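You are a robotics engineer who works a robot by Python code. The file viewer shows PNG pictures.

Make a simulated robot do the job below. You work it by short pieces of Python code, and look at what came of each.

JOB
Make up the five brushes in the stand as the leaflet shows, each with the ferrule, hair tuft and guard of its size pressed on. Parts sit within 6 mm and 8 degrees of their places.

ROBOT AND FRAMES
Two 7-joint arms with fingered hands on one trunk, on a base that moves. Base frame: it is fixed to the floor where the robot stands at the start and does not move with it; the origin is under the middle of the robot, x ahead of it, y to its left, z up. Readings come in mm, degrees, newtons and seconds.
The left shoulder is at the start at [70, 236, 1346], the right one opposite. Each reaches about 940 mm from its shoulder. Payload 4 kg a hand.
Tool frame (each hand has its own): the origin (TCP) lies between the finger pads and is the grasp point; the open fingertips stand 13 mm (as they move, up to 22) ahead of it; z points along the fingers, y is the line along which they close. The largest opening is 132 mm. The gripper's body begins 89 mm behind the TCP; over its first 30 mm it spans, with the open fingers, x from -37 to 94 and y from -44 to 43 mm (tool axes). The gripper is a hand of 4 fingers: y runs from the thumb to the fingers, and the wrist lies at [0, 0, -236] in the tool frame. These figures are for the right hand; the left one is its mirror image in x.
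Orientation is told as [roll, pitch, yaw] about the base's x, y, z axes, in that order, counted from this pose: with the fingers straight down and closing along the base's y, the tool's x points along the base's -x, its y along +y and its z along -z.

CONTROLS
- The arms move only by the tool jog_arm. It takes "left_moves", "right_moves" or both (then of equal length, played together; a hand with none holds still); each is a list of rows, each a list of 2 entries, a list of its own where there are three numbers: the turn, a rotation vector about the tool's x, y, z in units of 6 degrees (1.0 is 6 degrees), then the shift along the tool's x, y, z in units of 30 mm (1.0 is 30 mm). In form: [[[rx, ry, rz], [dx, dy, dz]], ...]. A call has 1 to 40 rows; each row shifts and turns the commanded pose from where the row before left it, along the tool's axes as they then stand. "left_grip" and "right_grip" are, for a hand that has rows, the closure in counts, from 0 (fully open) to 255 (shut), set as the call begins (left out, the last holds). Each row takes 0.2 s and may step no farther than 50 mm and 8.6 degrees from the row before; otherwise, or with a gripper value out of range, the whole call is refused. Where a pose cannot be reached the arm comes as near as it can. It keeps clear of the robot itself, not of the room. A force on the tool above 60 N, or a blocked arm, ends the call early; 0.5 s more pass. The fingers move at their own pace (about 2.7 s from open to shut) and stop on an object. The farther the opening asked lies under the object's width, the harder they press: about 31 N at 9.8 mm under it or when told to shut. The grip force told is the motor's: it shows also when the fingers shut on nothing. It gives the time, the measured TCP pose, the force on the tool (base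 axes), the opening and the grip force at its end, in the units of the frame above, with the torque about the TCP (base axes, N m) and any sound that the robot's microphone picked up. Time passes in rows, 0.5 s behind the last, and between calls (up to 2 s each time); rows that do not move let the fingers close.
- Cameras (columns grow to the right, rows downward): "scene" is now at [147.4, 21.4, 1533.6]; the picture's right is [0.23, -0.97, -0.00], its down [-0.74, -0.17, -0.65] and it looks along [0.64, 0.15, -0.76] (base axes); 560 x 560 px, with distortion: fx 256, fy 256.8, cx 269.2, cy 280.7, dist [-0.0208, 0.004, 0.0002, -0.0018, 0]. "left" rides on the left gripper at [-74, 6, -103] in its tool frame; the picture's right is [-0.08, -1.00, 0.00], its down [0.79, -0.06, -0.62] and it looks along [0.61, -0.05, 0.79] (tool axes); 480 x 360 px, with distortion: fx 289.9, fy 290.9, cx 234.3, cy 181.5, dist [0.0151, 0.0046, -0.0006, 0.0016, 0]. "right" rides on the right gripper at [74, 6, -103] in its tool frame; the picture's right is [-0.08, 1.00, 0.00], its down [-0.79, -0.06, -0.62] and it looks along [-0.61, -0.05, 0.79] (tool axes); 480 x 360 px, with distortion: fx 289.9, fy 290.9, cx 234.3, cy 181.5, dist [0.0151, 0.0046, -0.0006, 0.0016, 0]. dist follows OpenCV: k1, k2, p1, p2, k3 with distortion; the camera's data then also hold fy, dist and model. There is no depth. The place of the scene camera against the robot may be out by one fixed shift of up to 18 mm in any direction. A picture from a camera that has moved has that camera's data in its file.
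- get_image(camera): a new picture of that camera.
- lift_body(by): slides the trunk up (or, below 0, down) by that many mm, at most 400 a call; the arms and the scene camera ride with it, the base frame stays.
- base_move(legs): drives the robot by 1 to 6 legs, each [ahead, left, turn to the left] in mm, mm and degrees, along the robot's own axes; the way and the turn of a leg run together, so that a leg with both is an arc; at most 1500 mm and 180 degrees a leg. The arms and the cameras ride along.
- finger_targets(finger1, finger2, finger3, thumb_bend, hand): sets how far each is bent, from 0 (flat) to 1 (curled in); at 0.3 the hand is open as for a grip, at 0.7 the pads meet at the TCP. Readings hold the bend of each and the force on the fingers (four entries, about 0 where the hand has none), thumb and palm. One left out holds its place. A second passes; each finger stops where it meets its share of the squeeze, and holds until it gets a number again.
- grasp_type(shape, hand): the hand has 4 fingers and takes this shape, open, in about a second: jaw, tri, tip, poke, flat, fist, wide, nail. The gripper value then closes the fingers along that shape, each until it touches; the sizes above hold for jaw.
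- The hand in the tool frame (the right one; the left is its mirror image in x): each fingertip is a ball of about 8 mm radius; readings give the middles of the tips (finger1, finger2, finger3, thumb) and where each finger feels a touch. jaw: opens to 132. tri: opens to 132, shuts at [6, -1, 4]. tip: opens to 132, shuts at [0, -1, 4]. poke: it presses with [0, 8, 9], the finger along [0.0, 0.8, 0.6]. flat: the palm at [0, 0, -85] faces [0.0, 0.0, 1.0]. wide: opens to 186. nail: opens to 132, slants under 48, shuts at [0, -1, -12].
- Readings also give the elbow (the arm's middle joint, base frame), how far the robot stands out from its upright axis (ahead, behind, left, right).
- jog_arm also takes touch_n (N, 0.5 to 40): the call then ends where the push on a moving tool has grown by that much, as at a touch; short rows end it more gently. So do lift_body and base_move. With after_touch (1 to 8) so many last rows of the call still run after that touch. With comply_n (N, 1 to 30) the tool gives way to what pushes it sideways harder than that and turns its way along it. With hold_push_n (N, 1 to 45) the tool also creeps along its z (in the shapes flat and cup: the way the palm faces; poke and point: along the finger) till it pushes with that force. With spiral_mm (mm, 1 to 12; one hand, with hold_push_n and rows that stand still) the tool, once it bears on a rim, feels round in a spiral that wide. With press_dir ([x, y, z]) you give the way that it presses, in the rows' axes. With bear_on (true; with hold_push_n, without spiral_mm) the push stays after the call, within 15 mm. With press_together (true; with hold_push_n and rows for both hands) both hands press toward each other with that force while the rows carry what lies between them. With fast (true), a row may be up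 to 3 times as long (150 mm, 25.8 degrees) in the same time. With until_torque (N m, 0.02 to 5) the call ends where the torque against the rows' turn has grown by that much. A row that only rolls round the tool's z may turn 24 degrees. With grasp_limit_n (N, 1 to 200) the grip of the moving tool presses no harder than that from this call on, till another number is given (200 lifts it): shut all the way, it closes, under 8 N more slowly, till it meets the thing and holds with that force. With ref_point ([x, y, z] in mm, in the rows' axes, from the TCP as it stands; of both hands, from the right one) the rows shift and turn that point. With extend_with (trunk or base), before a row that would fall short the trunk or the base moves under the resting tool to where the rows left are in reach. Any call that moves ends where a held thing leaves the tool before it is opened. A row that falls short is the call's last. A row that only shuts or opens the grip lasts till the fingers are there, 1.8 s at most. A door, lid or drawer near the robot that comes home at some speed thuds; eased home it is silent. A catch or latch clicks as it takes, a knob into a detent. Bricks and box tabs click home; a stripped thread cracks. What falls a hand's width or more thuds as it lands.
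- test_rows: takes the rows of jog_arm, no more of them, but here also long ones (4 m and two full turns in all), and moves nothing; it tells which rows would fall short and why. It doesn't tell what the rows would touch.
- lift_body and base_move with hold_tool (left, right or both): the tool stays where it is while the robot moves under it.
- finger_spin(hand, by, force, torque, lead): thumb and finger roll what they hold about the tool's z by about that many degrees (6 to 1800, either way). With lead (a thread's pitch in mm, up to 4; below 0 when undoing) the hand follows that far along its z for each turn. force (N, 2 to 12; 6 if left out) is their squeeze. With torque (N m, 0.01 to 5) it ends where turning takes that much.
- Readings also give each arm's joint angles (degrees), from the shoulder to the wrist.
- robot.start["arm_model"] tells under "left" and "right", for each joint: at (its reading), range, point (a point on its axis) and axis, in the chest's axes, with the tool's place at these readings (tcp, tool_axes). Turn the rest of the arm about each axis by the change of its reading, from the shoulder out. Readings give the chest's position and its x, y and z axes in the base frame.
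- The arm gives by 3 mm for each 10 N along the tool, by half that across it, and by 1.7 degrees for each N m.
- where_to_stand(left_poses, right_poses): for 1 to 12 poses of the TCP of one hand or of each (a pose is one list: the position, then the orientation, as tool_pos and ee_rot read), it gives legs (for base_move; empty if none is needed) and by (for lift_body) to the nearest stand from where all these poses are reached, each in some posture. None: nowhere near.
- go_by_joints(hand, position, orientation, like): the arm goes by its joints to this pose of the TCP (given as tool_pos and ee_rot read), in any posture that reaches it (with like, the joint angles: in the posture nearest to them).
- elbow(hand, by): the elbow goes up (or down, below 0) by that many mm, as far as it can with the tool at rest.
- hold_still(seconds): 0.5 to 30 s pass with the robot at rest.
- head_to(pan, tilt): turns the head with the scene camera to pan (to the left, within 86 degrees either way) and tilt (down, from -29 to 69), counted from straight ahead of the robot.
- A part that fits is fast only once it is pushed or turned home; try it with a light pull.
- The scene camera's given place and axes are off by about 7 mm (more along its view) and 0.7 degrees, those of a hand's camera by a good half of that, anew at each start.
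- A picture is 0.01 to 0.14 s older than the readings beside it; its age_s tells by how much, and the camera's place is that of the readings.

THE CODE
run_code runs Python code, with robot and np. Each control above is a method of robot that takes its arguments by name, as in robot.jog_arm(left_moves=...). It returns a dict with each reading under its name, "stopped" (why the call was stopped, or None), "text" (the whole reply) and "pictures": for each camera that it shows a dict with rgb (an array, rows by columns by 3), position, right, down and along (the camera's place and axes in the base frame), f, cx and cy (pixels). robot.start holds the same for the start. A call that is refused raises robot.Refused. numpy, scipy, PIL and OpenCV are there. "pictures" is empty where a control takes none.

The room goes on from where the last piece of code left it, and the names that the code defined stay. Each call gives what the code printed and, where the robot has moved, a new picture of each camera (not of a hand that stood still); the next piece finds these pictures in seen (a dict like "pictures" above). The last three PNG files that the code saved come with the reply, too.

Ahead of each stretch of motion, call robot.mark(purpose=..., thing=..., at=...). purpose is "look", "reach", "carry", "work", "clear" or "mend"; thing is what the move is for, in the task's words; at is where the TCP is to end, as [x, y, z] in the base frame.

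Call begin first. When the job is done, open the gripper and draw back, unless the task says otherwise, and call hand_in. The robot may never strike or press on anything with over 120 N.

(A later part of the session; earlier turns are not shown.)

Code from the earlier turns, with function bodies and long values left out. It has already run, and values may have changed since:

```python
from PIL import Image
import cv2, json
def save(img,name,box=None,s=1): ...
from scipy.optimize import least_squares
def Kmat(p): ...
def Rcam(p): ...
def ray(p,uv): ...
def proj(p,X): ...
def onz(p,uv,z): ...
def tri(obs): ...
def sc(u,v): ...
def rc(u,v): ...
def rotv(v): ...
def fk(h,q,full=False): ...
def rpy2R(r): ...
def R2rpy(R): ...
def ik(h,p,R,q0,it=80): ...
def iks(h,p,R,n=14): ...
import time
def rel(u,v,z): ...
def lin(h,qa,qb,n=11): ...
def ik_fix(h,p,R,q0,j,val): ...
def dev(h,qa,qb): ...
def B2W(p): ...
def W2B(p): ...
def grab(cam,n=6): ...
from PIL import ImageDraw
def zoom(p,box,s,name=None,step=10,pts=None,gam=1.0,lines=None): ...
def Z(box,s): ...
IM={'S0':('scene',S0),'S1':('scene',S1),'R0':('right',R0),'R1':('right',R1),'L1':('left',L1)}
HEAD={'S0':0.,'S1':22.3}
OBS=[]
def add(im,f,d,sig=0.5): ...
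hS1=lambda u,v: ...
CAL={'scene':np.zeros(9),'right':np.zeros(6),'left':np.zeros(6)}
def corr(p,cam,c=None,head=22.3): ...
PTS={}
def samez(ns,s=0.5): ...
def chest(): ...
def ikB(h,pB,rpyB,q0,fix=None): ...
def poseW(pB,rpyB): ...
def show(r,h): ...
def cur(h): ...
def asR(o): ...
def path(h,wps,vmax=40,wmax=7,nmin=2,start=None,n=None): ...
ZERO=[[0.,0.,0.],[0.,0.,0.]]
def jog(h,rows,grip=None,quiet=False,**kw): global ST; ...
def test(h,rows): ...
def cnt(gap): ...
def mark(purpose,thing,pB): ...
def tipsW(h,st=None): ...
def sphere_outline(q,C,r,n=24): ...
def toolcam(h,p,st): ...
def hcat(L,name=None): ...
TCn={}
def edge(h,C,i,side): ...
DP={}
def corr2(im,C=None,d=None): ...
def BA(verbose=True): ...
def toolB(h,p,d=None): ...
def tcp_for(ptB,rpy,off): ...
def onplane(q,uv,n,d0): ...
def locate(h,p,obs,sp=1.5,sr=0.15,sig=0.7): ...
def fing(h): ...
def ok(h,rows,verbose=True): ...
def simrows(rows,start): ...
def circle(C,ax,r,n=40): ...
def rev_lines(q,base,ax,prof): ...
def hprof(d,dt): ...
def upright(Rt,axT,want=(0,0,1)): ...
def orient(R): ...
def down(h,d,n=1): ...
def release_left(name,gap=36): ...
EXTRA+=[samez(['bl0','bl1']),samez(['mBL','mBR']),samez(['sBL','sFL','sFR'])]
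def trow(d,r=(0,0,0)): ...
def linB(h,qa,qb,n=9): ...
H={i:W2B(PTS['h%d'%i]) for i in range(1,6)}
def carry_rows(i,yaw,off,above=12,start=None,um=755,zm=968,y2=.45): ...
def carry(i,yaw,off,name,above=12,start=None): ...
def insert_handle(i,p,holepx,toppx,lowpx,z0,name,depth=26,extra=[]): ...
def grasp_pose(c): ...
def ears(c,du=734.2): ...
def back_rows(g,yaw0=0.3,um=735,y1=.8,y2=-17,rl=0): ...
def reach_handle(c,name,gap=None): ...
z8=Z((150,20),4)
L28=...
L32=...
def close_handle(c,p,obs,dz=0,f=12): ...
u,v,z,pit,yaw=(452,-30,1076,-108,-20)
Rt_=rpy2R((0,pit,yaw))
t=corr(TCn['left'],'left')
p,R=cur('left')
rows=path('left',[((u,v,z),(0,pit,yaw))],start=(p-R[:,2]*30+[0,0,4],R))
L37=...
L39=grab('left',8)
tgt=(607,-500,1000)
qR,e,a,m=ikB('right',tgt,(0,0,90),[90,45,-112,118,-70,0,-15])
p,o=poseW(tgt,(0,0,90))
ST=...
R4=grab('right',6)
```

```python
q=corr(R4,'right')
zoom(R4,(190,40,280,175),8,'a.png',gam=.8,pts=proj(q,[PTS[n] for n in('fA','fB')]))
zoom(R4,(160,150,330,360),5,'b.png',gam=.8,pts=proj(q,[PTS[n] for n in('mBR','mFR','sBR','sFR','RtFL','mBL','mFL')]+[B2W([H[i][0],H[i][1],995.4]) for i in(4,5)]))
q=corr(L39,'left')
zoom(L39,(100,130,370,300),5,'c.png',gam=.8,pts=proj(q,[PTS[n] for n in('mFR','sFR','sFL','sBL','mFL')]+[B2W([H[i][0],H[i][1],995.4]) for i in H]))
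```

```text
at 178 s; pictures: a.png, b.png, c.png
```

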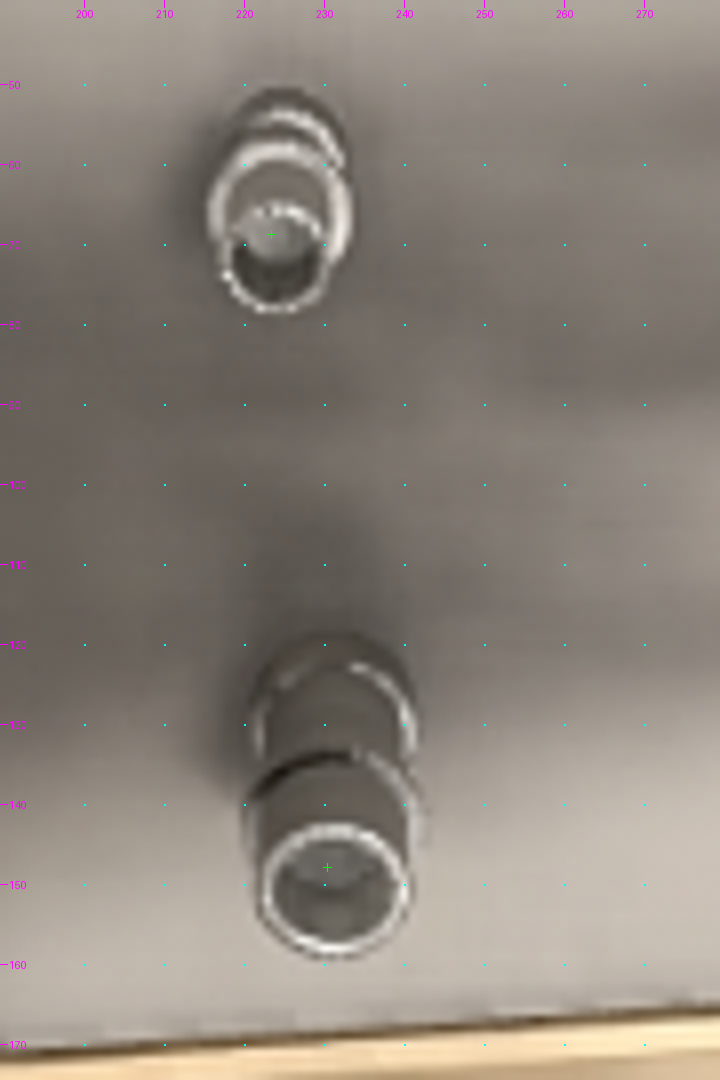

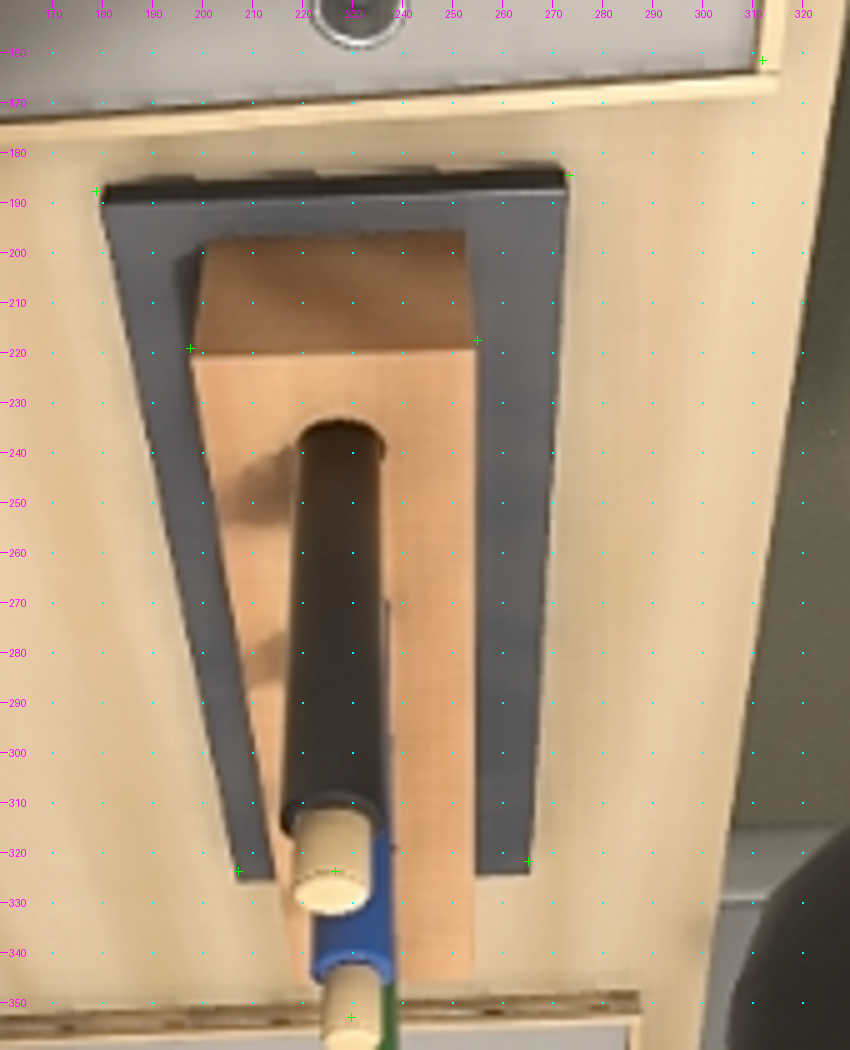

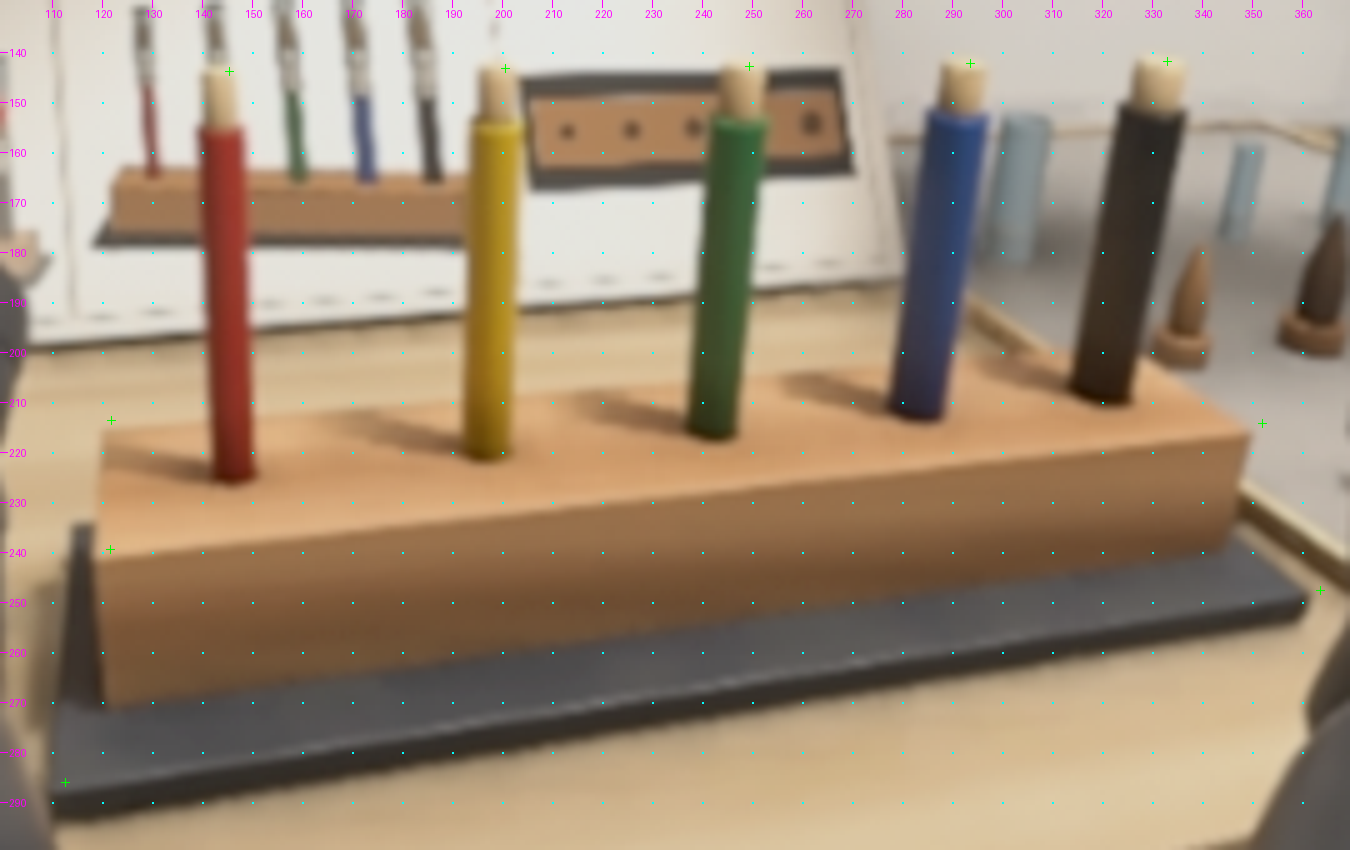

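```python
import inspect
IM['R4']=('right',R4);IM['L39']=('left',L39);IM['L37']=('left',L37);IM['L32']=('left',L32);IM['L28']=('left',L28)
add('R4',Z((190,40),8),{'fA':(334,889),'fB':(276,259)},0.4)
add('R4',Z((160,150),5),{'mBR':(101,205),'mFR':(567,190),'sBR':(191,356),'sFR':(476,349),'RtFL':(768,82),'mBL':(238,881),'mFL':(530,873),'T5':(331,894)},0.5)
add('L39',Z((100,130),5),{'sBL':(104,430),'sFL':(97,559),'sFR':(1252,433),'mFL':(50,797),'mFR':(1309,599),'mBL':(73,525),'T1':(219,69),'T2':(499,67),'T3':(743,65),'T4':(964,63),'T5':(1160,62),'gA':(1025,120),'gC':(1250,147),'tB':(1339,212)},0.6)
add('L37',Z((150,0),4),{'T1':(371,182),'T2':(708,143),'T3':(957,111),'T4':(1145,89),'sFR':(1247,514),'sFL':(272,975)},0.6)
add('L32',Z((150,10),4),{'T2':(374,157),'T3':(707,120),'T4':(942,86),'T5':(1113,66),'sFR':(1097,538),'mFR':(1136,698),'gA':(599,155),'tE':(1159,212)},0.6)
add('L28',z8,{'T3':(391,88),'T4':(714,49),'T5':(933,19),'sFR':(950,542),'gA':(467,112),'gB':(576,119)},0.6)
def BA(verbose=True,sp=1.0):
    names=sorted({o[1] for o in OBS if sum(1 for q in OBS if q[1]==o[1])>1})
    X0=np.array([PTS[n] if n in PTS else tri([(corr2(o[0]),o[2]) for o in OBS if o[1]==n])[0] for n in names])
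    idx={n:i for i,n in enumerate(names)};by={}
    for o in OBS:
        if o[1] in idx: by.setdefault(o[0],[]).append(o)
    ims=list(by);m=21+6*len(ims)
    pre={}
    for im,os in by.items():
        cam,p=IM[im];uv=np.array([o[2] for o in os])
        nn=cv2.undistortPoints(uv[:,None,:],Kmat(p),np.array(p['dist'],float))[:,0]
        pre[im]=([idx[o[1]] for o in os],nn,np.array([o[3] for o in os])[:,None],Rcam(p),np.array(p['position']),p['f'],cam,rotv([0,0,np.radians(HEAD.get(im,22.3))]))
    def unpack(x): return {'scene':x[:9],'right':x[9:15],'left':x[15:21]},x[21:m].reshape(-1,6),x[m:].reshape(-1,3)
    cache={}
    def f(x,rep=False):
        C,dp,X=unpack(x);res=[]
        RC={c:cv2.Rodrigues(np.radians(C[c][3:6]))[0] for c in C}
        for k,im in enumerate(ims):
            ii,nn,sg,R,pos,ff,cam,Rh=pre[im]
            pos2=pos+R@C[cam][:3]+dp[k,:3]+(Rh@C[cam][6:9] if cam=='scene' else 0)
            Xc=(X[ii]-pos2)@(cv2.Rodrigues(np.radians(dp[k,3:]))[0]@R@RC[cam]);e=(Xc[:,:2]/Xc[:,2:]-nn)*ff
            if rep: print(im,'rms',np.sqrt((e**2).mean()).round(2),W2B(dp[k,:3]),dp[k,3:].round(2).tolist(),[(o[1],ee.round(1).tolist()) for o,ee in zip(by[im],e) if np.abs(ee).max()>2.5*o[3]])
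            res.append((e/sg).ravel())
        res+= [C['scene']/np.array([4,4,10,.5,.5,.5,10,10,10]),C['right']/np.array([2.5,2.5,7,.3,.3,.3]),C['left']/np.array([2.5,2.5,7,.3,.3,.3]),(dp/np.array([sp,sp,sp,.12,.12,.12])).ravel()]
        D={n:X[i] for n,i in idx.items()}
        for gi,g in enumerate(EXTRA):
            if gi==EDGEI:
                key=x[9:21].tobytes()
                if key not in cache: cache[key]=np.atleast_1d(g(D,C))
                res.append(cache[key])
            else: res.append(np.atleast_1d(g(D,C)))
        return np.concatenate(res)
    r=least_squares(f,np.r_[CAL['scene'],CAL['right'],CAL['left'],np.ravel([DP.get(i,np.zeros(6)) for i in ims]),X0.ravel()],loss='soft_l1',f_scale=2,max_nfev=15,ftol=1e-4)
    C,dp,X=unpack(r.x);CAL.update({k:v.copy() for k,v in C.items()});PTS.update({n:X[i] for n,i in idx.items()});DP.update({im:dp[k] for k,im in enumerate(ims)})
    if verbose:
        f(r.x,True)
        for k in CAL: print(k,CAL[k].round(2).tolist())
    return names
EDGEI=8;print(len(EXTRA))
EXTRA.append(samez(['T1','T2','T3','T4','T5'],0.3))
t0=time.time()
for n in BA():
    if n[0] in 'fgtThR' : print(n,W2B(PTS[n]),end='; ')
print(time.time()-t0)
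```

```text
12
S1 rms 0.27 [-0.2  0.1 -0.1] [0.01, -0.0, -0.01] []
R1 rms 0.41 [ 0.8 -0.2  0.4] [0.02, -0.06, 0.02] []
R0 rms 0.34 [ 0.3  0.2 -0.6] [0.05, -0.03, -0.0] []
S0 rms 0.32 [ 0.1 -0.2 -0.1] [-0.05, -0.02, -0.01] []
L1 rms 0.62 [-1.3  0.5  0.1] [-0.0, 0.16, -0.04] []
L2 rms 0.17 [-0.6 -0.7 -0.8] [-0.04, 0.0, -0.02] []
L3 rms 0.16 [ 0.8 -0.   0.2] [0.02, -0.02, 0.04] []
L4 rms 0.4 [-1.2 -0.2  0.4] [-0.02, 0.03, 0.01] []
L7 rms 0.22 [-0.2  0.1 -0.2] [0.02, 0.02, -0.09] []
L6 rms 0.21 [-0.6  0.1  0.1] [-0.0, 0.01, -0.04] []
L8 rms 0.19 [ 0.4  0.5 -0.1] [-0.03, 0.04, 0.02] []
S2 rms 0.21 [-0.1  0.1  0. ] [0.0, 0.01, 0.01] []
L11 rms 0.32 [ 0.2  0.5 -0.1] [0.04, 0.0, 0.01] []
R2 rms 0.33 [ 0.4  0.1 -0.2] [0.01, -0.04, -0.1] []
L12 rms 0.41 [ 0.9 -0.6  0.4] [0.01, -0.06, -0.12] []
L14 rms 0.39 [-0.2  0.2 -2. ] [0.05, -0.0, 0.05] []
L19 rms 0.29 [0.1 1.4 0.4] [-0.01, 0.03, -0.05] []
R4 rms 0.17 [ 0.1 -0.7 -0.3] [-0.11, -0.06, 0.05] []
L39 rms 0.15 [-0.2 -0.7  1. ] [-0.04, -0.1, -0.11] []
L37 rms 0.22 [ 0.4 -0.2 -0.2] [-0.01, 0.01, 0.04] []
L32 rms 0.32 [-0.2 -0.5  0.8] [0.03, -0.05, -0.01] []
L28 rms 0.18 [0.1 0.3 0.3] [-0.01, -0.02, -0.01] []
scene [0.99, 2.33, 1.32, 0.07, 0.71, -0.29, -3.22, 0.57, -12.4]
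right [6.1, 0.66, -7.15, -0.11, 0.12, 0.29]
left [1.08, -1.65, -7.97, -0.36, -0.24, 0.29]
RtBR [ 988.3 -743.2  867. ]; RtFL [ 528.9 -404.1  867.2]; RtFR [ 530.7 -740.6  867.1]; T1 [ 629.  -121.9  997.3]; T2 [ 627.6 -178.7  997.2]; T3 [ 624.3 -234.1  997.3]; T4 [ 622.2 -290.5  997.4]; T5 [ 620.6 -346.4  997.2]; fA [ 607.6 -452.8  905.9]; fB [ 607.5 -512.6  897.1]; fC [ 607.6 -572.7  903. ]; fD [ 607.7 -632.8  909. ]; fE [ 607.3 -692.5  900.2]; gA [ 817.2 -452.1  926.4]; gB [ 817.3 -512.2  918.1]; gC [ 817.6 -572.5  910.1]; gD [ 817.4 -632.4  914.5]; gE [ 817.2 -692.   922.5]; grn0 [634.1  84.4 881.9]; grn1 [761.3  85.1 881.6]; grns [749.3  85.1 881.7]; h1 [ 628.8 -122.1  906. ]; h2 [ 626.9 -178.   906. ]; h3 [ 624.7 -233.8  905.9]; h4 [ 622.6 -290.2  905.9]; h5 [ 620.2 -345.3  906. ]; tA [ 705.5 -451.5  913. ]; tB [ 706.2 -511.1  920.2]; tC [ 706.9 -571.6  908. ]; tD [ 706.8 -631.4  915.9]; tE [ 706.8 -690.7  903.7]; 10.988620281219482
at 178 s; pictures: none, as the robot has not moved
```

```python
def onaxis(q,uv,c):
    # point on the vertical plane through axis c (base frame), facing the camera: returns (lateral offset to the picture's right, z)
    n=np.array(c,float)-q['position'];n[2]=0;n/=np.linalg.norm(n);X=onplane(q,uv,n,np.array(c)@n);s=np.array([n[1],-n[0],0]);return np.array([(X-c)@s,X[2]])
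q=corr2('L8');za8=Z((165,35),7);zb8=Z((320,70),7)
for n,f,L in(('fC',zb8,[(617,428),(718,452),(564,505),(689,543),(518,606),(641,636),(515,645),(622,672)]),('fB',zb8,[(412,617),(484,636),(359,688),(466,720),(322,785),(431,808),(330,815),(411,838)]),('fD',zb8,[(789,270),(735,344),(692,505),(812,512),(690,535),(792,548)]),('fA',zb8,[(137,738),(280,778),(88,830),(260,900)]),
  ('tB',za8,[(934,445),(846,640),(957,590),(846,700),(936,700),(812,690),(961,716),(806,750),(945,772)]),('tC',za8,[(1146,425),(1086,555),(1154,520),(1084,592),(1140,597),(1056,590),(1157,605),(1044,642),(1142,658)]),('tD',zb8,[(265,60),(180,205),(272,160),(175,255),(250,263),(146,255),(262,275),(132,305),(247,322)]),('tE',zb8,[(401,60),(353,150),(404,110),(349,182),(385,187),(319,184),(398,196),(305,232),(381,242)]),
  ('gA',za8,[(98,272),(229,272)]),('gB',za8,[(396,252),(491,252)]),('gC',za8,[(640,238),(706,238),(684,458)]),('gD',za8,[(838,158),(914,164),(812,386),(874,390)]),('gE',za8,[(1007,76),(1100,84),(968,334),(1040,338)])):
    print(n,[onaxis(q,f(*uv),PTS[n]).round(1).tolist() for uv in L])
q=corr2('R4')
for n,a,b,z in(('fA',(257,889),(411,889),905.9),('fA in',(273,889),(396,889),905.9),('fA bead',(243,830),(425,830),894),('fB',(221,259),(331,259),897.1),('fB bead',(209,213),(353,213),886)):
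    f=Z((190,40),8);print(n,np.linalg.norm(onz(q,f(*a),z)-onz(q,f(*b),z)).round(1))
```

```text
fC [[-5.9, 902.6], [6.7, 903.2], [-7.9, 889.4], [8.6, 889.3], [-7.8, 871.8], [8.6, 873.4], [-6.0, 865.5], [8.5, 866.9]]
fB [[-3.7, 896.9], [4.7, 897.4], [-6.3, 884.8], [6.8, 885.2], [-6.0, 868.7], [7.4, 870.9], [-3.6, 864.5], [6.7, 865.4]]
fD [[-7.7, 908.9], [-9.8, 895.8], [-4.9, 868.1], [10.9, 872.9], [-3.1, 863.0], [10.9, 866.1]]
fA [[-7.5, 905.0], [7.4, 905.5], [-9.4, 891.1], [10.1, 889.3]]
tB [[-0.1, 920.3], [-8.1, 887.4], [7.2, 898.3], [-6.5, 877.0], [7.4, 879.4], [-12.1, 877.9], [11.7, 877.3], [-11.5, 866.9], [11.1, 866.8]]
tC [[-0.2, 908.3], [-4.7, 884.3], [4.9, 892.5], [-3.5, 877.5], [5.9, 878.4], [-8.3, 876.9], [9.1, 877.5], [-8.2, 866.8], [8.9, 867.2]]
tD [[0.0, 915.9], [-6.9, 887.6], [6.4, 898.8], [-5.2, 878.0], [8.2, 879.2], [-10.4, 876.9], [10.9, 877.3], [-10.3, 866.6], [11.0, 867.7]]
tE [[-0.2, 903.7], [-3.2, 884.9], [3.4, 894.4], [-1.9, 878.4], [5.0, 878.8], [-7.3, 876.9], [7.9, 877.6], [-6.9, 866.5], [7.8, 867.6]]
gA [[-10.1, 926.5], [10.6, 926.3]]
gB [[-8.6, 918.1], [8.3, 918.7]]
gC [[-6.6, 909.4], [6.3, 910.3], [6.6, 865.4]]
gD [[-7.7, 914.7], [8.2, 914.9], [-6.3, 865.9], [7.6, 866.5]]
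gE [[-10.1, 922.4], [10.3, 922.7], [-7.8, 864.8], [9.1, 865.9]]
fA 15.6
fA in 12.5
fA bead 19.2
fB 9.7
fB bead 13.2
at 178 s; pictures: none, as the robot has not moved
```

```python
YR=(0,0,90)
def partB(n): return W2B(PTS[n])
g=tcp_for(partB('fA')+[0,0,-5.5],YR,(0,-1,4.3));print(g)
rows=path('right',[(g+[0,-3,35],YR),(g+[0,0,14],YR,1.2),(g+[0,0,2],YR,1.5)],vmax=22)
if ok('right',rows):
    mark("reach","ferrule for the blue brush",g);jog('right',rows,grip=cnt(34));fing('right')
R5=grab('right',6);q=corr(R5,'right');tr=corr(TCn['right'],'right')
zoom(R5,(140,80,310,230),7,'a.png',gam=.8,pts=proj(q,[PTS['fA']]),lines=[sphere_outline(tr,np.array(ST['right_fingertips'][i]),8) for i in(1,3)])
```

```text
[ 606.6 -452.8  904.7]
right t 180.7 stop None B [ 604.2 -453.9  908.5] [ 0.2  0.2 90.2] F [-0.3  0.4 -0.7] T [0.02, 0.02, 0.0] gap 34.0 gf 0.2 q [91.2, 43.0, -117.2, 115.9, -65.7, -10.4, -20.0]
ff [0.0, 0.0, 0.0, 0.0, 0.0, 0.0] tips [[22.6, 100.4, -10.5], [0.0, 24.6, 4.3], [-23.5, 100.0, -10.4], [0.2, -26.8, 4.7]] touch None bend [0.02, 0.6, 0.02, 0.6]
at 181 s; pictures: scene, right, a.png
```

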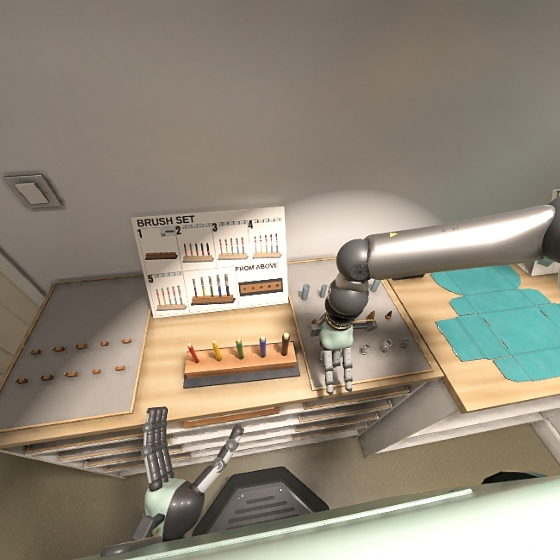

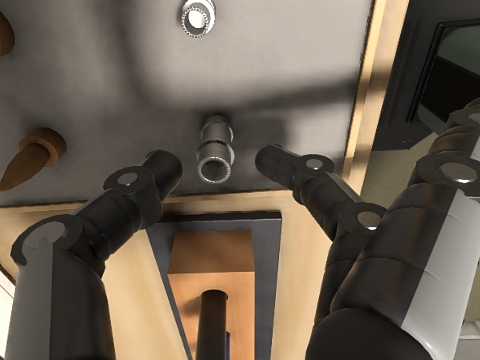

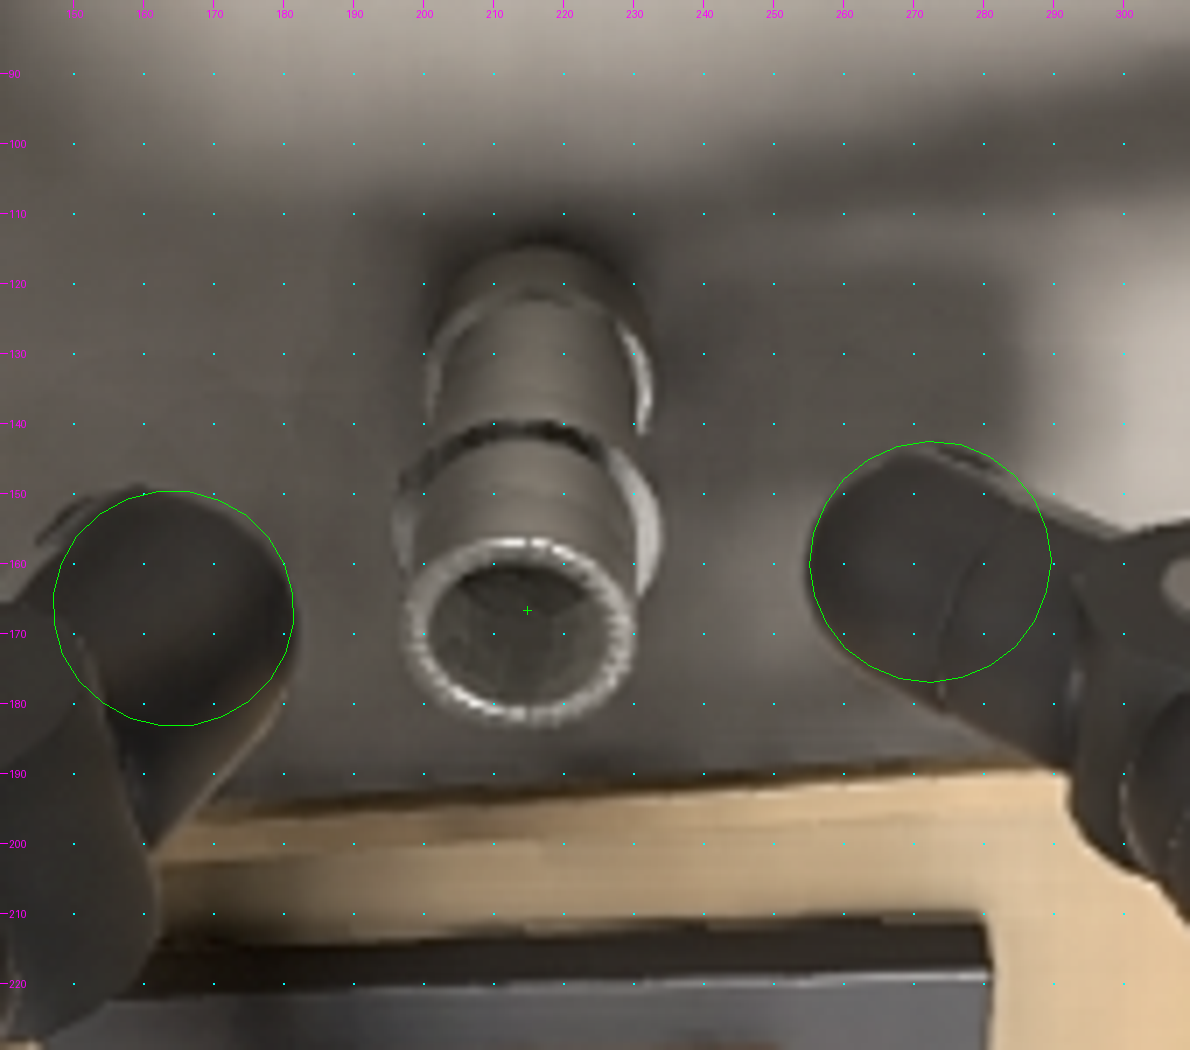

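```python
def patches(p,q,names,half=14,s=8,name='a.png',gam=.8,cols=5):
    ims=[];boxes={}
    for n in names:
        X=PTS[n] if isinstance(n,str) else n
        u,v=proj(q,X)[0]
        if not(3<u<477 and 3<v<357) or (X-q['position'])@q['along']<0: continue
        b=(int(round(u))-half,int(round(v))-half,int(round(u))+half,int(round(v))+half)
        im=zoom(p,b,s,gam=gam,step=5,pts=[(u,v)]);ImageDraw.Draw(im).text((im.width//2,im.height-14),str(n if isinstance(n,str) else len(ims)),fill=(255,255,0));ims.append(im);print(n if isinstance(n,str) else len(ims)-1,round(u,1),round(v,1),end='; ')
    rows=[hcat(ims[i:i+cols]) for i in range(0,len(ims),cols)]
    o=Image.new('RGB',(max(r.width for r in rows),sum(r.height for r in rows)));y=0
    for r_ in rows:o.paste(r_,(0,y));y+=r_.height
    o.save(name);print()
patches(R5,q,['fB','mFR','sFR','sBR','tA','RtFL'],half=18,s=9,cols=3)
```

```text
fB 196.6 18.0; mFR 283.0 216.0; sFR 255.6 268.4; sBR 167.9 270.5; tA 4.1 191.6; RtFL 344.2 185.1;
at 181 s; pictures: a.png
```

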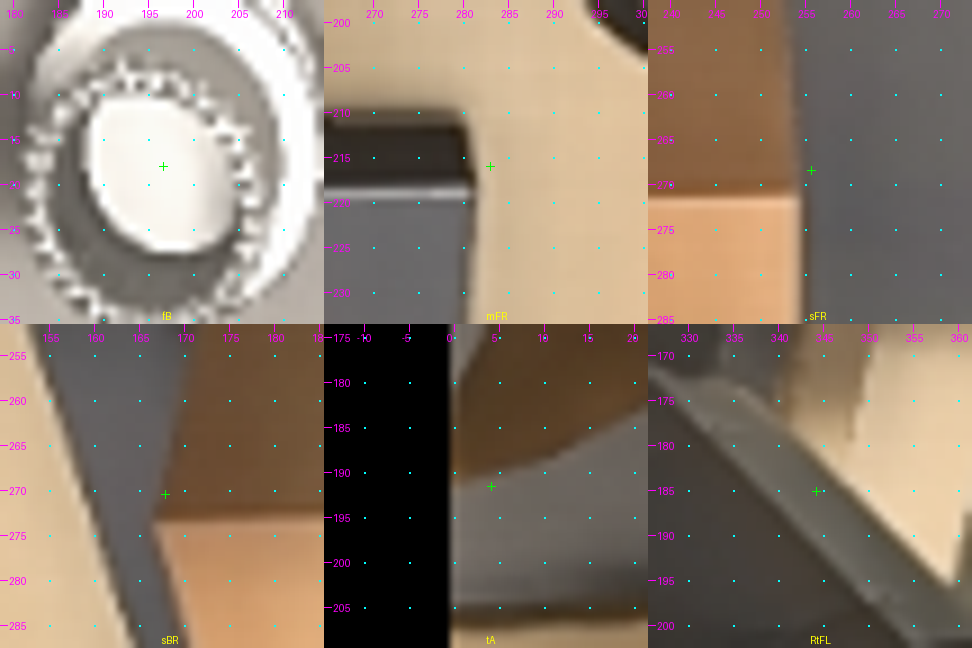

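```python
IM['R5']=('right',R5)
add('R5',None,{'fA':(213.9,169.5),'fB':(194.3,21.2),'mFR':(281.3,218.6),'sFR':(254.4,271.4),'sBR':(166.6,273.4)},0.5)
BA(False)
pt,Rt=toolB('right',R5,DP['R5']);print(pt,R2rpy(Rt),W2B(DP['R5'][:3]),CAL['right'].round(2).tolist(),partB('fA'),Rt.T@(partB('fA')-pt))
g=tcp_for(partB('fA')+[0,0,-5.5],YR,(0,-1,4.3));print(g)
rows=path('right',[(g,YR)],start=(pt,Rt),n=2)
jog('right',rows);R6=grab('right',4)
jog('right',[ZERO]*6,grip=255,grasp_limit_n=10);fing('right')
R7=grab('right',4);tr=corr(TCn['right'],'right')
hcat([zoom(x,(175,100,265,200),7,gam=.8,pts=proj(tr,[(0,-1,-1.2)])) for x in(R6,R7)],'a.png')
```

```text
[ 604.4 -453.4  907.2] [ 0.1  0.1 90.2] [-0.6 -0.4 -0.8] [6.09, 0.34, -6.95, -0.1, 0.15, 0.29] [ 607.4 -452.6  905.8] [-0.8 -3.   1.4]
[ 606.4 -452.6  904.6]
right t 181.4 stop None B [ 607.2 -452.9  907.6] [ 0.1  0.2 89.6] F [ 0.4 -1.4 -0.1] T [0.03, 0.04, -0.02] gap 34.0 gf 0.0 q [90.9, 42.7, -117.1, 115.2, -65.5, -10.4, -19.8]
right t 183.9 stop None B [ 607.  -453.   907.5] [ 0.1  0.1 89.6] F [-0.9 -0.3  0.5] T [0.01, 0.01, -0.01] gap 12.0 gf 4.1 q [90.9, 42.7, -117.2, 115.2, -65.5, -10.4, -19.8]
ff [0.1, 3.7, 0.2, 0.1, 3.9, 0.0] tips [[23.1, 85.8, -1.2], [0.3, 15.1, 5.2], [-22.9, 86.1, -0.6], [0.0, -14.0, 4.2]] touch [None, [-2.3, 9.3, 4.9], None, [-1.0, -6.3, 4.3]] bend [0.18, 0.66, 0.18, 0.67]
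at 184 s; pictures: scene, right, a.png
```

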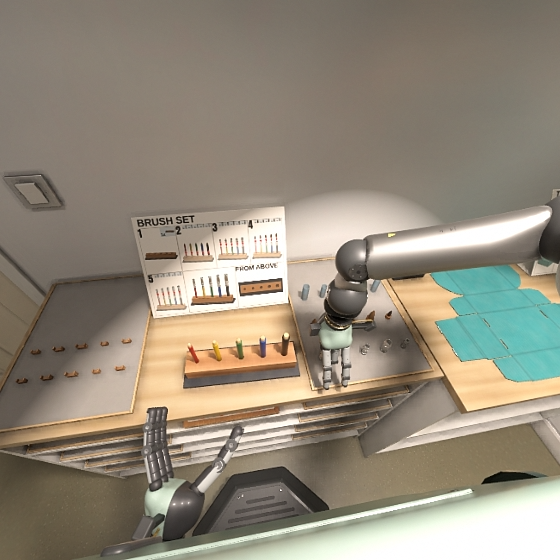

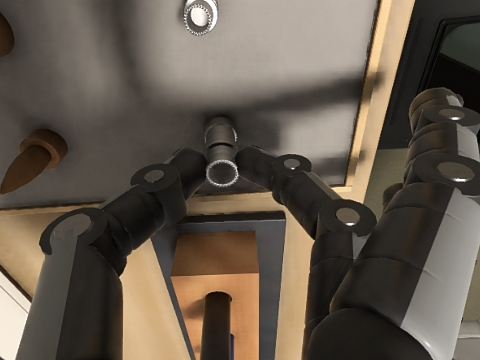

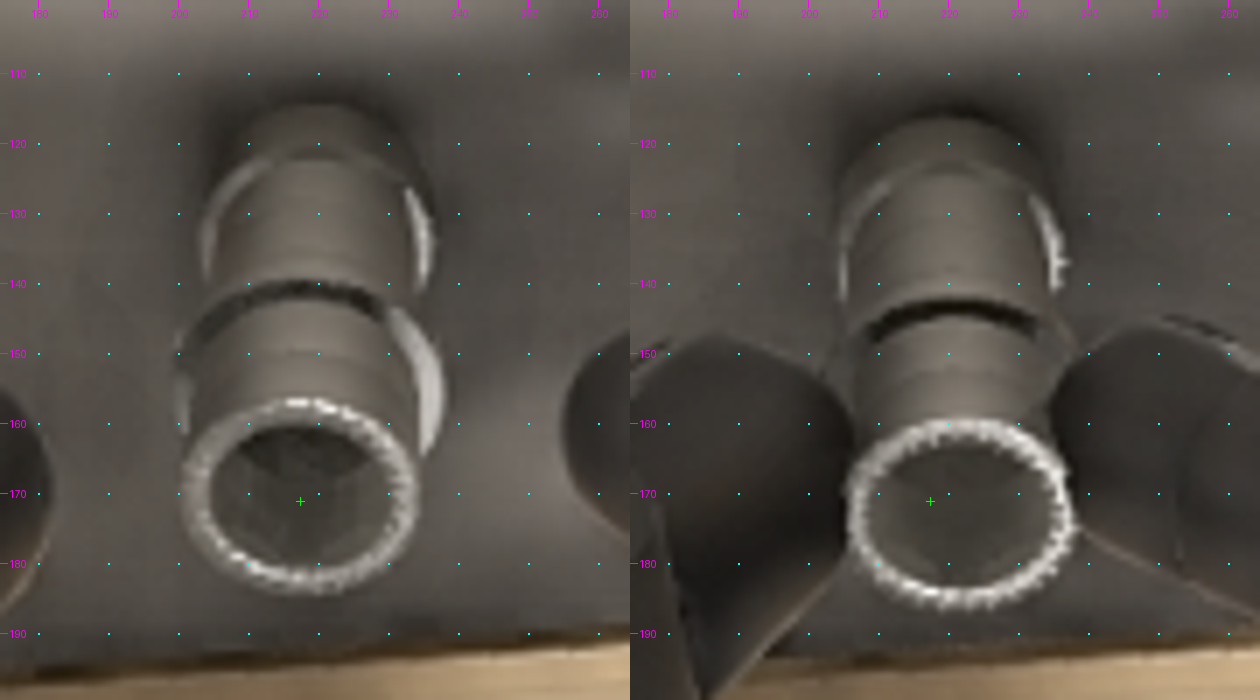

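```python
def track(p0,uv0,p1,half=9,search=14,guess=(0,0)):
    g0=cv2.cvtColor(p0['rgb'],cv2.COLOR_RGB2GRAY).astype(np.float32);g1=cv2.cvtColor(p1['rgb'],cv2.COLOR_RGB2GRAY).astype(np.float32)
    T=cv2.getRectSubPix(g0,(2*half+1,2*half+1),tuple(map(float,uv0)));n=2*(half+search)+1;c=(float(uv0[0]+guess[0]),float(uv0[1]+guess[1]))
    M=cv2.matchTemplate(cv2.getRectSubPix(g1,(n,n),c),T,cv2.TM_CCOEFF_NORMED);y,x=np.unravel_index(M.argmax(),M.shape)
    sub=lambda a,b,c_:0.5*(a-c_)/(a-2*b+c_)
    dx=sub(*M[y,x-1:x+2]) if 0<x<M.shape[1]-1 else 0;dy=sub(*M[y-1:y+2,x]) if 0<y<M.shape[0]-1 else 0
    return np.array([c[0]+x+dx-search,c[1]+y+dy-search]),M.max()
base={'fB':(194.3,21.2),'mFR':(281.3,218.6),'sFR':(254.4,271.4),'sBR':(166.6,273.4)}
for X in(R6,R7):
    ob=[(n,track(R5,uv,X)[0]) for n,uv in base.items()];print(ob)
    (pt,Rt),d=locate('right',X,ob,sp=1.5,sig=.4);print(pt,R2rpy(Rt))
    print(onplane(tr,(217.4,170) if X is R6 else (221.6,172.7),(0,0,1),pt[2]-905.8))
```

```text
[('fB', array([197.1,  18.8])), ('mFR', array([285.4, 218.9])), ('sFR', array([259. , 272.8])), ('sBR', array([169.9, 275.2]))]
dp [-1.6  0.8 -0. ] [-0.03, 0.04, 0.13] res 0.3
[ 606.3 -452.4  905.1] [ 0.1  0.  89.7]
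[ 0.3 -1.  -0.7]
[('fB', array([196.6,  18.9])), ('mFR', array([285.2, 229.1])), ('sFR', array([258.7, 273.1])), ('sBR', array([169.6, 275.6]))]
dp [-2.5  1.7 -0.7] [-0.28, -0.74, 0.34] res 7.2
[ 606.  -452.5  903.8] [-0.5  0.5 89.9]
[-0.4  0.9 -2. ]
at 184 s; pictures: none, as the robot has not moved
```

```python
mark("carry","ferrule for the blue brush",partB('T4')+[0,0,30])
jog('right',down('right',-12,3),grasp_limit_n=6);fing('right')
R8=grab('right',4)
hcat([zoom(x,(175,100,265,200),7,gam=.8,pts=proj(tr,[(0,-1,-1.2)])) for x in(R7,R8)],'a.png')
```

```text
right t 184.8 stop None B [ 605.9 -452.3  918.3] [ 0.1  0.2 89.6] F [-0.2 -0.6 -0.4] T [0.02, 0.0, -0.03] gap 12.2 gf 3.8 q [92.1, 43.2, -116.5, 116.4, -66.7, -9.5, -19.1]
ff [0.0, 2.9, 0.1, 0.1, 3.0, 0.0] tips [[23.2, 90.4, -1.8], [0.3, 15.1, 5.2], [-22.8, 90.1, -1.4], [0.0, -14.0, 4.2]] touch [None, [-1.7, 10.1, 4.9], None, [-1.9, -7.2, 4.4]] bend [0.15, 0.66, 0.15, 0.67]
at 185 s; pictures: scene, right, a.png
```

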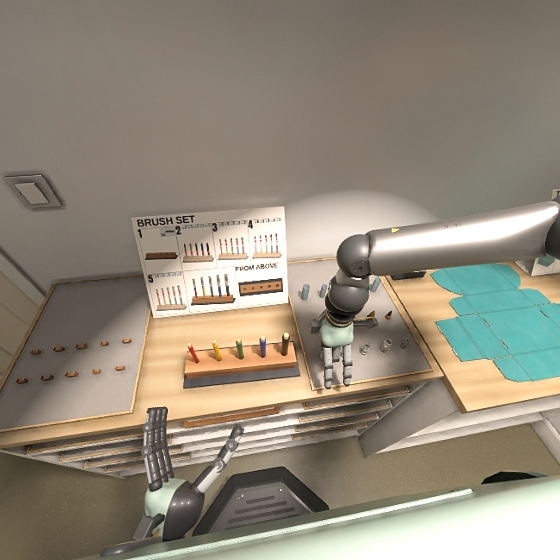

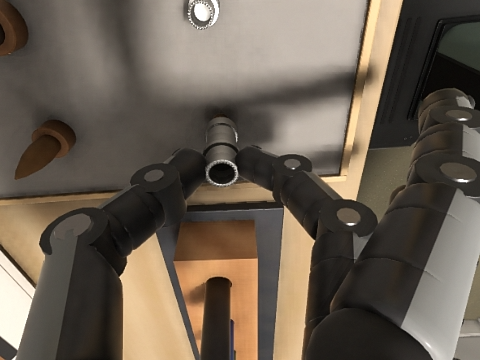

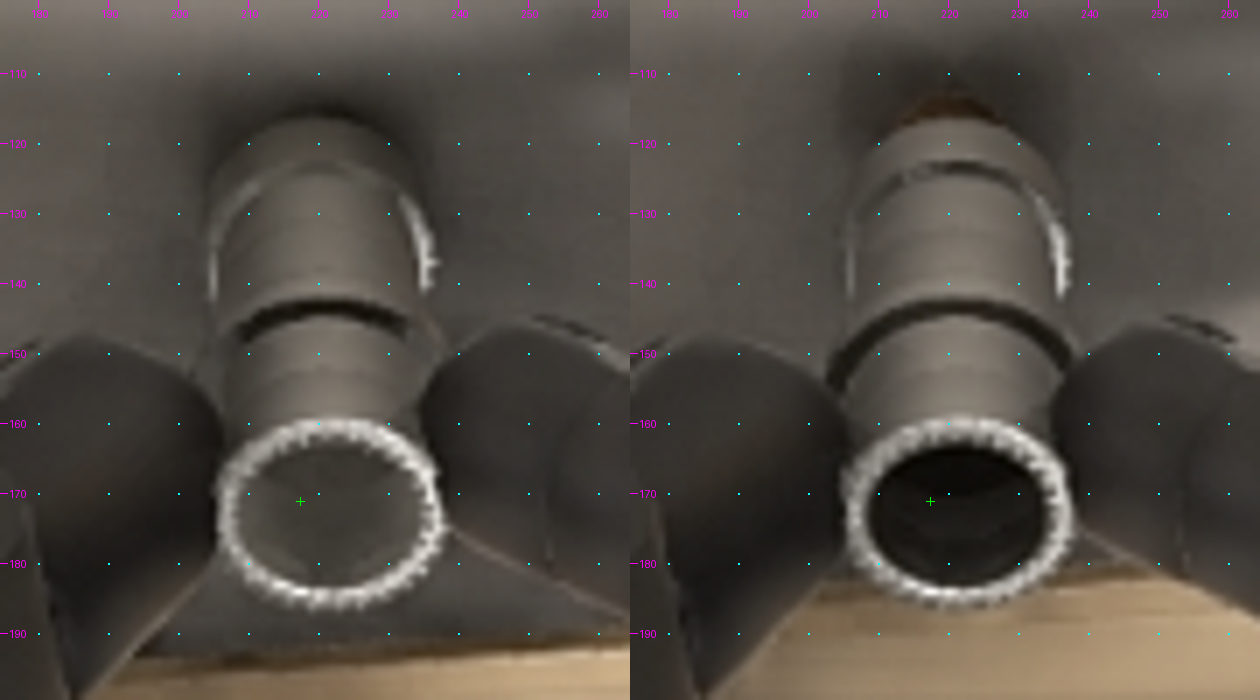

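```python
def fprof(k):
    h=[0,32.5,35.5,38.5,41.3,44.5][k];rn=[0,4.7,5.5,6.4,7.5,8.3][k];rb=[0,6.5,7.4,8.3,9.4,10.3][k];rl=rb-1.0
    return h,[(0,rl),(6,rl+.6),(h-12.5,rb),(h,rn)]
def carry_right(end,R,zlift=14,over=14,vmax=42):
    p,R0_=cur('right');d=end-p
    w=[(p+[0,0,zlift],R0_,1.3)] if zlift>0 else []
    hd=np.array([d[0],d[1],0]);L=np.linalg.norm(hd)
    # climb first, then cross above the other brushes and settle
    v_edge=-385
    s=np.clip((v_edge-p[1])/d[1],0.25,0.9) if p[1]<v_edge else 0.4
    w+=[(p+hd*s*0.45+[0,0,d[2]*0.68],R0_),(np.r_[(p+hd*s)[:2],end[2]+over],R),]
    if (1-s)*L>60: w+=[(np.r_[(end-hd/L*22)[:2],end[2]+over*0.8],R)]
    w+=[(end,R,1.6)]
    return path('right',w,vmax=vmax)
botT=np.array([-1.3,-0.7,40.6])
end=tcp_for(partB('T4')+[0,0,6],YR,botT)
rows=carry_right(end,YR,zlift=10,over=10)
print([(pp+RR@botT).round().tolist() for pp,RR in simrows(rows,cur('right'))])
if ok('right',rows): jog('right',rows);fing('right')
R9=grab('right',6);L40=grab('left',10)
q=corr(R9,'right')
zoom(R9,(175,70,265,200),7,'a.png',gam=.8,pts=proj(q,[PTS['T4']]))
q=corr(L40,'left')
zoom(L40,(260,85,330,175),10,'b.png',gam=.8,step=5,pts=proj(q,[PTS['T4']]))
```

```text
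[[607.0, -451.0, 878.0], [607.0, -451.0, 883.0], [607.0, -448.0, 900.0], [608.0, -432.0, 939.0], [610.0, -414.0, 977.0], [612.0, -391.0, 1011.0], [616.0, -357.0, 1013.0], [620.0, -317.0, 1012.0], [621.0, -299.0, 1009.0], [622.0, -291.0, 1005.0], [622.0, -290.0, 1003.0]]
right t 187.6 stop None B [ 621.9 -291.6 1043.7] [-0.2 -0.1 90.2] F [-0.4  0.5  0.1] T [0.01, 0.02, 0.03] gap 12.7 gf 3.2 q [107.4, 18.5, -109.3, 113.2, -71.0, 9.8, 3.1]
ff [0.1, 2.6, 0.1, 0.1, 2.7, 0.0] tips [[22.6, 94.3, -5.9], [0.3, 15.1, 5.2], [-23.3, 95.7, -6.3], [0.0, -14.0, 4.2]] touch [None, [-1.5, 8.6, 5.0], None, [-1.5, -7.9, 3.9]] bend [0.08, 0.66, 0.08, 0.67]
at 188 s; pictures: scene, right, a.png, b.png
```

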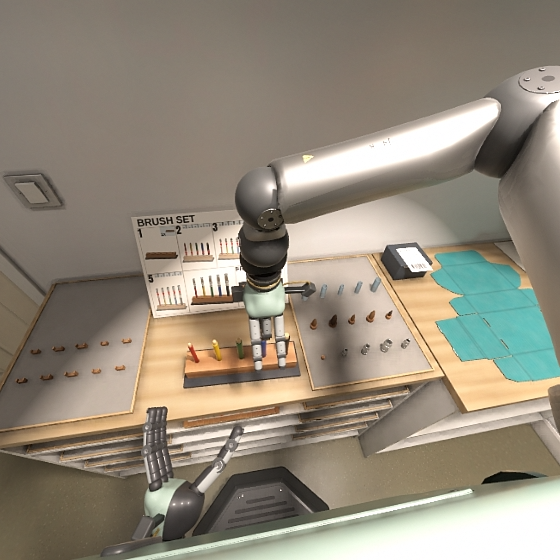

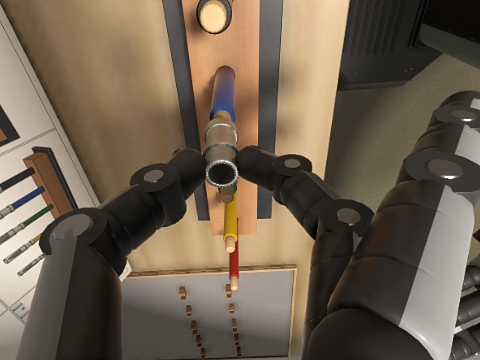

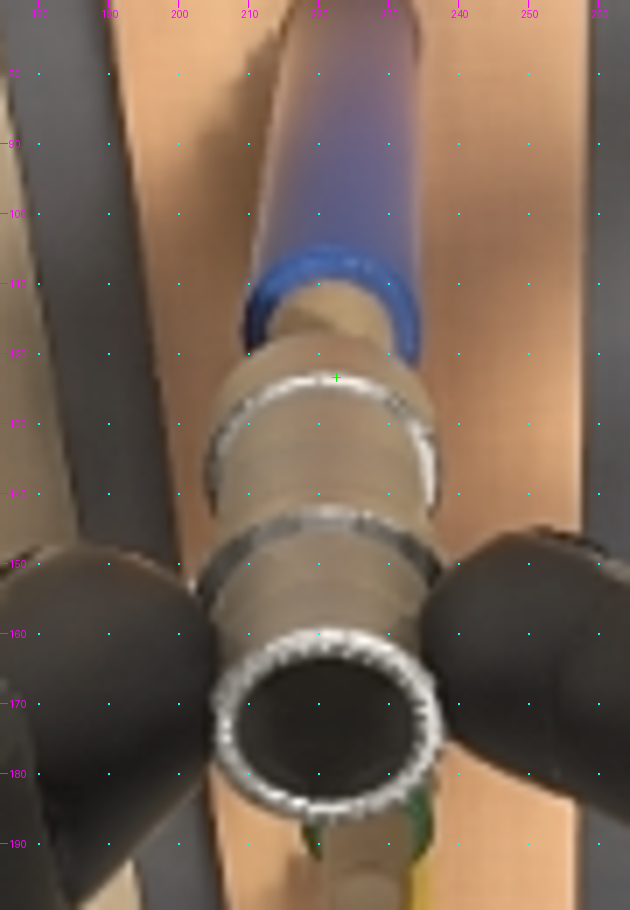

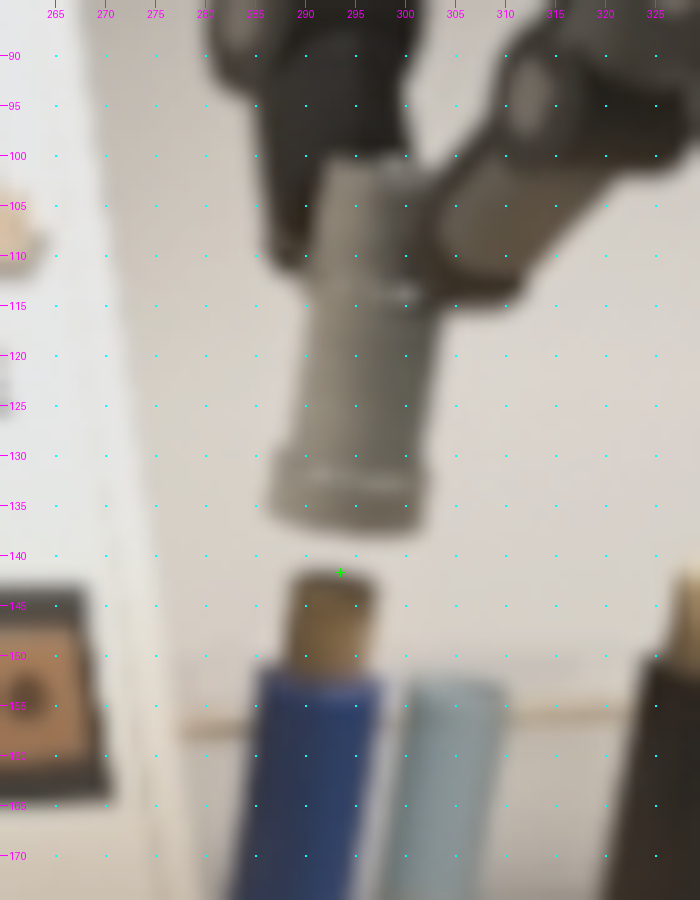

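```python
from scipy.ndimage import gaussian_filter1d, map_coordinates
def frame(q,cB):
    c=B2W(cB);n=c-q['position'];n[2]=0;n/=np.linalg.norm(n);return c,n,np.array([n[1],-n[0],0])
def rectify(p,q,cB,z0,z1,hw=16,s=10):
    c,n,sd=frame(q,cB);L=np.arange(-hw*s,hw*s+1)/s;Zs=np.arange(z1*s,z0*s-1,-1)/s
    X=np.array([c[0],c[1],0])+L[None,:,None]*sd+Zs[:,None,None]*np.array([0,0,1.])
    uv=proj(q,X.reshape(-1,3)).reshape(len(Zs),len(L),2).astype(np.float32)
    return cv2.remap(p['rgb'].astype(np.float32),uv[...,0],uv[...,1],cv2.INTER_CUBIC),L,Zs,W2B(sd)
def edges(rc,za_,zb_,r,c0=0,win=2.2):
    I,L,Zs,sd=rc;pr=np.sqrt(np.clip(I[(Zs>=za_)&(Zs<=zb_)].mean(0),0,None))
    g=np.linalg.norm(gaussian_filter1d(pr,2.0,axis=0,order=1),axis=1);o=[]
    for sgn in(-1,1):
        m=np.abs(L-(c0+sgn*r))<win;i=np.argmax(g*m);w=g[max(i-4,0):i+5]**4;o.append((L[max(i-4,0):i+5]*w).sum()/w.sum())
    return (o[0]+o[1])/2,(o[1]-o[0])/2
def drawrect(rc,marks=(),gam=.8):
    I,L,Zs,sd=rc;s=round(1/(L[1]-L[0]));im=Image.fromarray((255*np.clip(I/255,0,1)**gam).astype(np.uint8));d=ImageDraw.Draw(im)
    X=lambda l:(l-L[0])*s;Y=lambda z:(Zs[0]-z)*s
    for z in range(int(Zs[-1]//5+1)*5,int(Zs[0]),5):
        d.text((2,Y(z)-5),str(z),fill=(255,0,255))
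        for l in range(-10,11,5): d.point([(X(l),Y(z)),(X(l)+1,Y(z)),(X(l),Y(z)+1),(X(l)+1,Y(z)+1)],fill=(0,255,255))
    for za_,zb_,c,r in marks:
        for l in(c-r,c+r): d.line([X(l),Y(za_),X(l),Y(zb_)],fill=(0,255,0))
        d.line([X(c),Y(za_),X(c),Y(zb_)],fill=(255,255,0))
    return im
def twoview(pl,pr,cB,bandsL,bandsR,z0,z1,name='a.png',ql=None,qr=None):
    out={};ims=[]
    for key,p,q,bands in(('L',pl,ql or corr(pl,'left',None) if ql is None else ql,bandsL),('R',pr,corr(pr,'right') if qr is None else qr,bandsR)):
        rc=rectify(p,q,cB,z0,z1);mk=[];out[key]={'dir':rc[3]}
        for nm,(za_,zb_,r,*c0) in bands.items():
            c,rr=edges(rc,za_,zb_,r,*c0);mk.append((za_,zb_,c,rr));out[key][nm]=c;print(key,nm,'c %.2f r %.2f'%(c,rr),end=' | ')
        print(rc[3].round(2).tolist());ims.append(drawrect(rc,mk))
    hcat(ims,name);return out
def fixleft(p):
    q=corr(p,'left');d=DP['L39'];q['position']=q['position']+d[:3];q['right'],q['down'],q['along']=(rotv(np.radians(d[3:]))@Rcam(q)).T;return q
QL=corr2('L39')
m=twoview(L40,R9,partB('T4'),{'han':(972,982,7.6),'ten':(988,995,5.6),'bot':(1005,1009,9),'mid':(1015,1025,8)},{'han':(965,980,7.6),'bot':(1005,1012,9),'top':(1042,1046,7.5)},965,1060,ql=QL)
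```

```text
L han c 0.66 r 7.05 | L ten c 0.85 r 4.94 | L bot c 0.89 r 8.72 | L mid c 0.95 r 7.44 | [-0.55, -0.84, 0.0]
R han c 0.63 r 7.85 | R bot c 0.40 r 8.36 | R top c -0.76 r 7.39 | [0.99, -0.16, 0.0]
at 188 s; pictures: a.png
```

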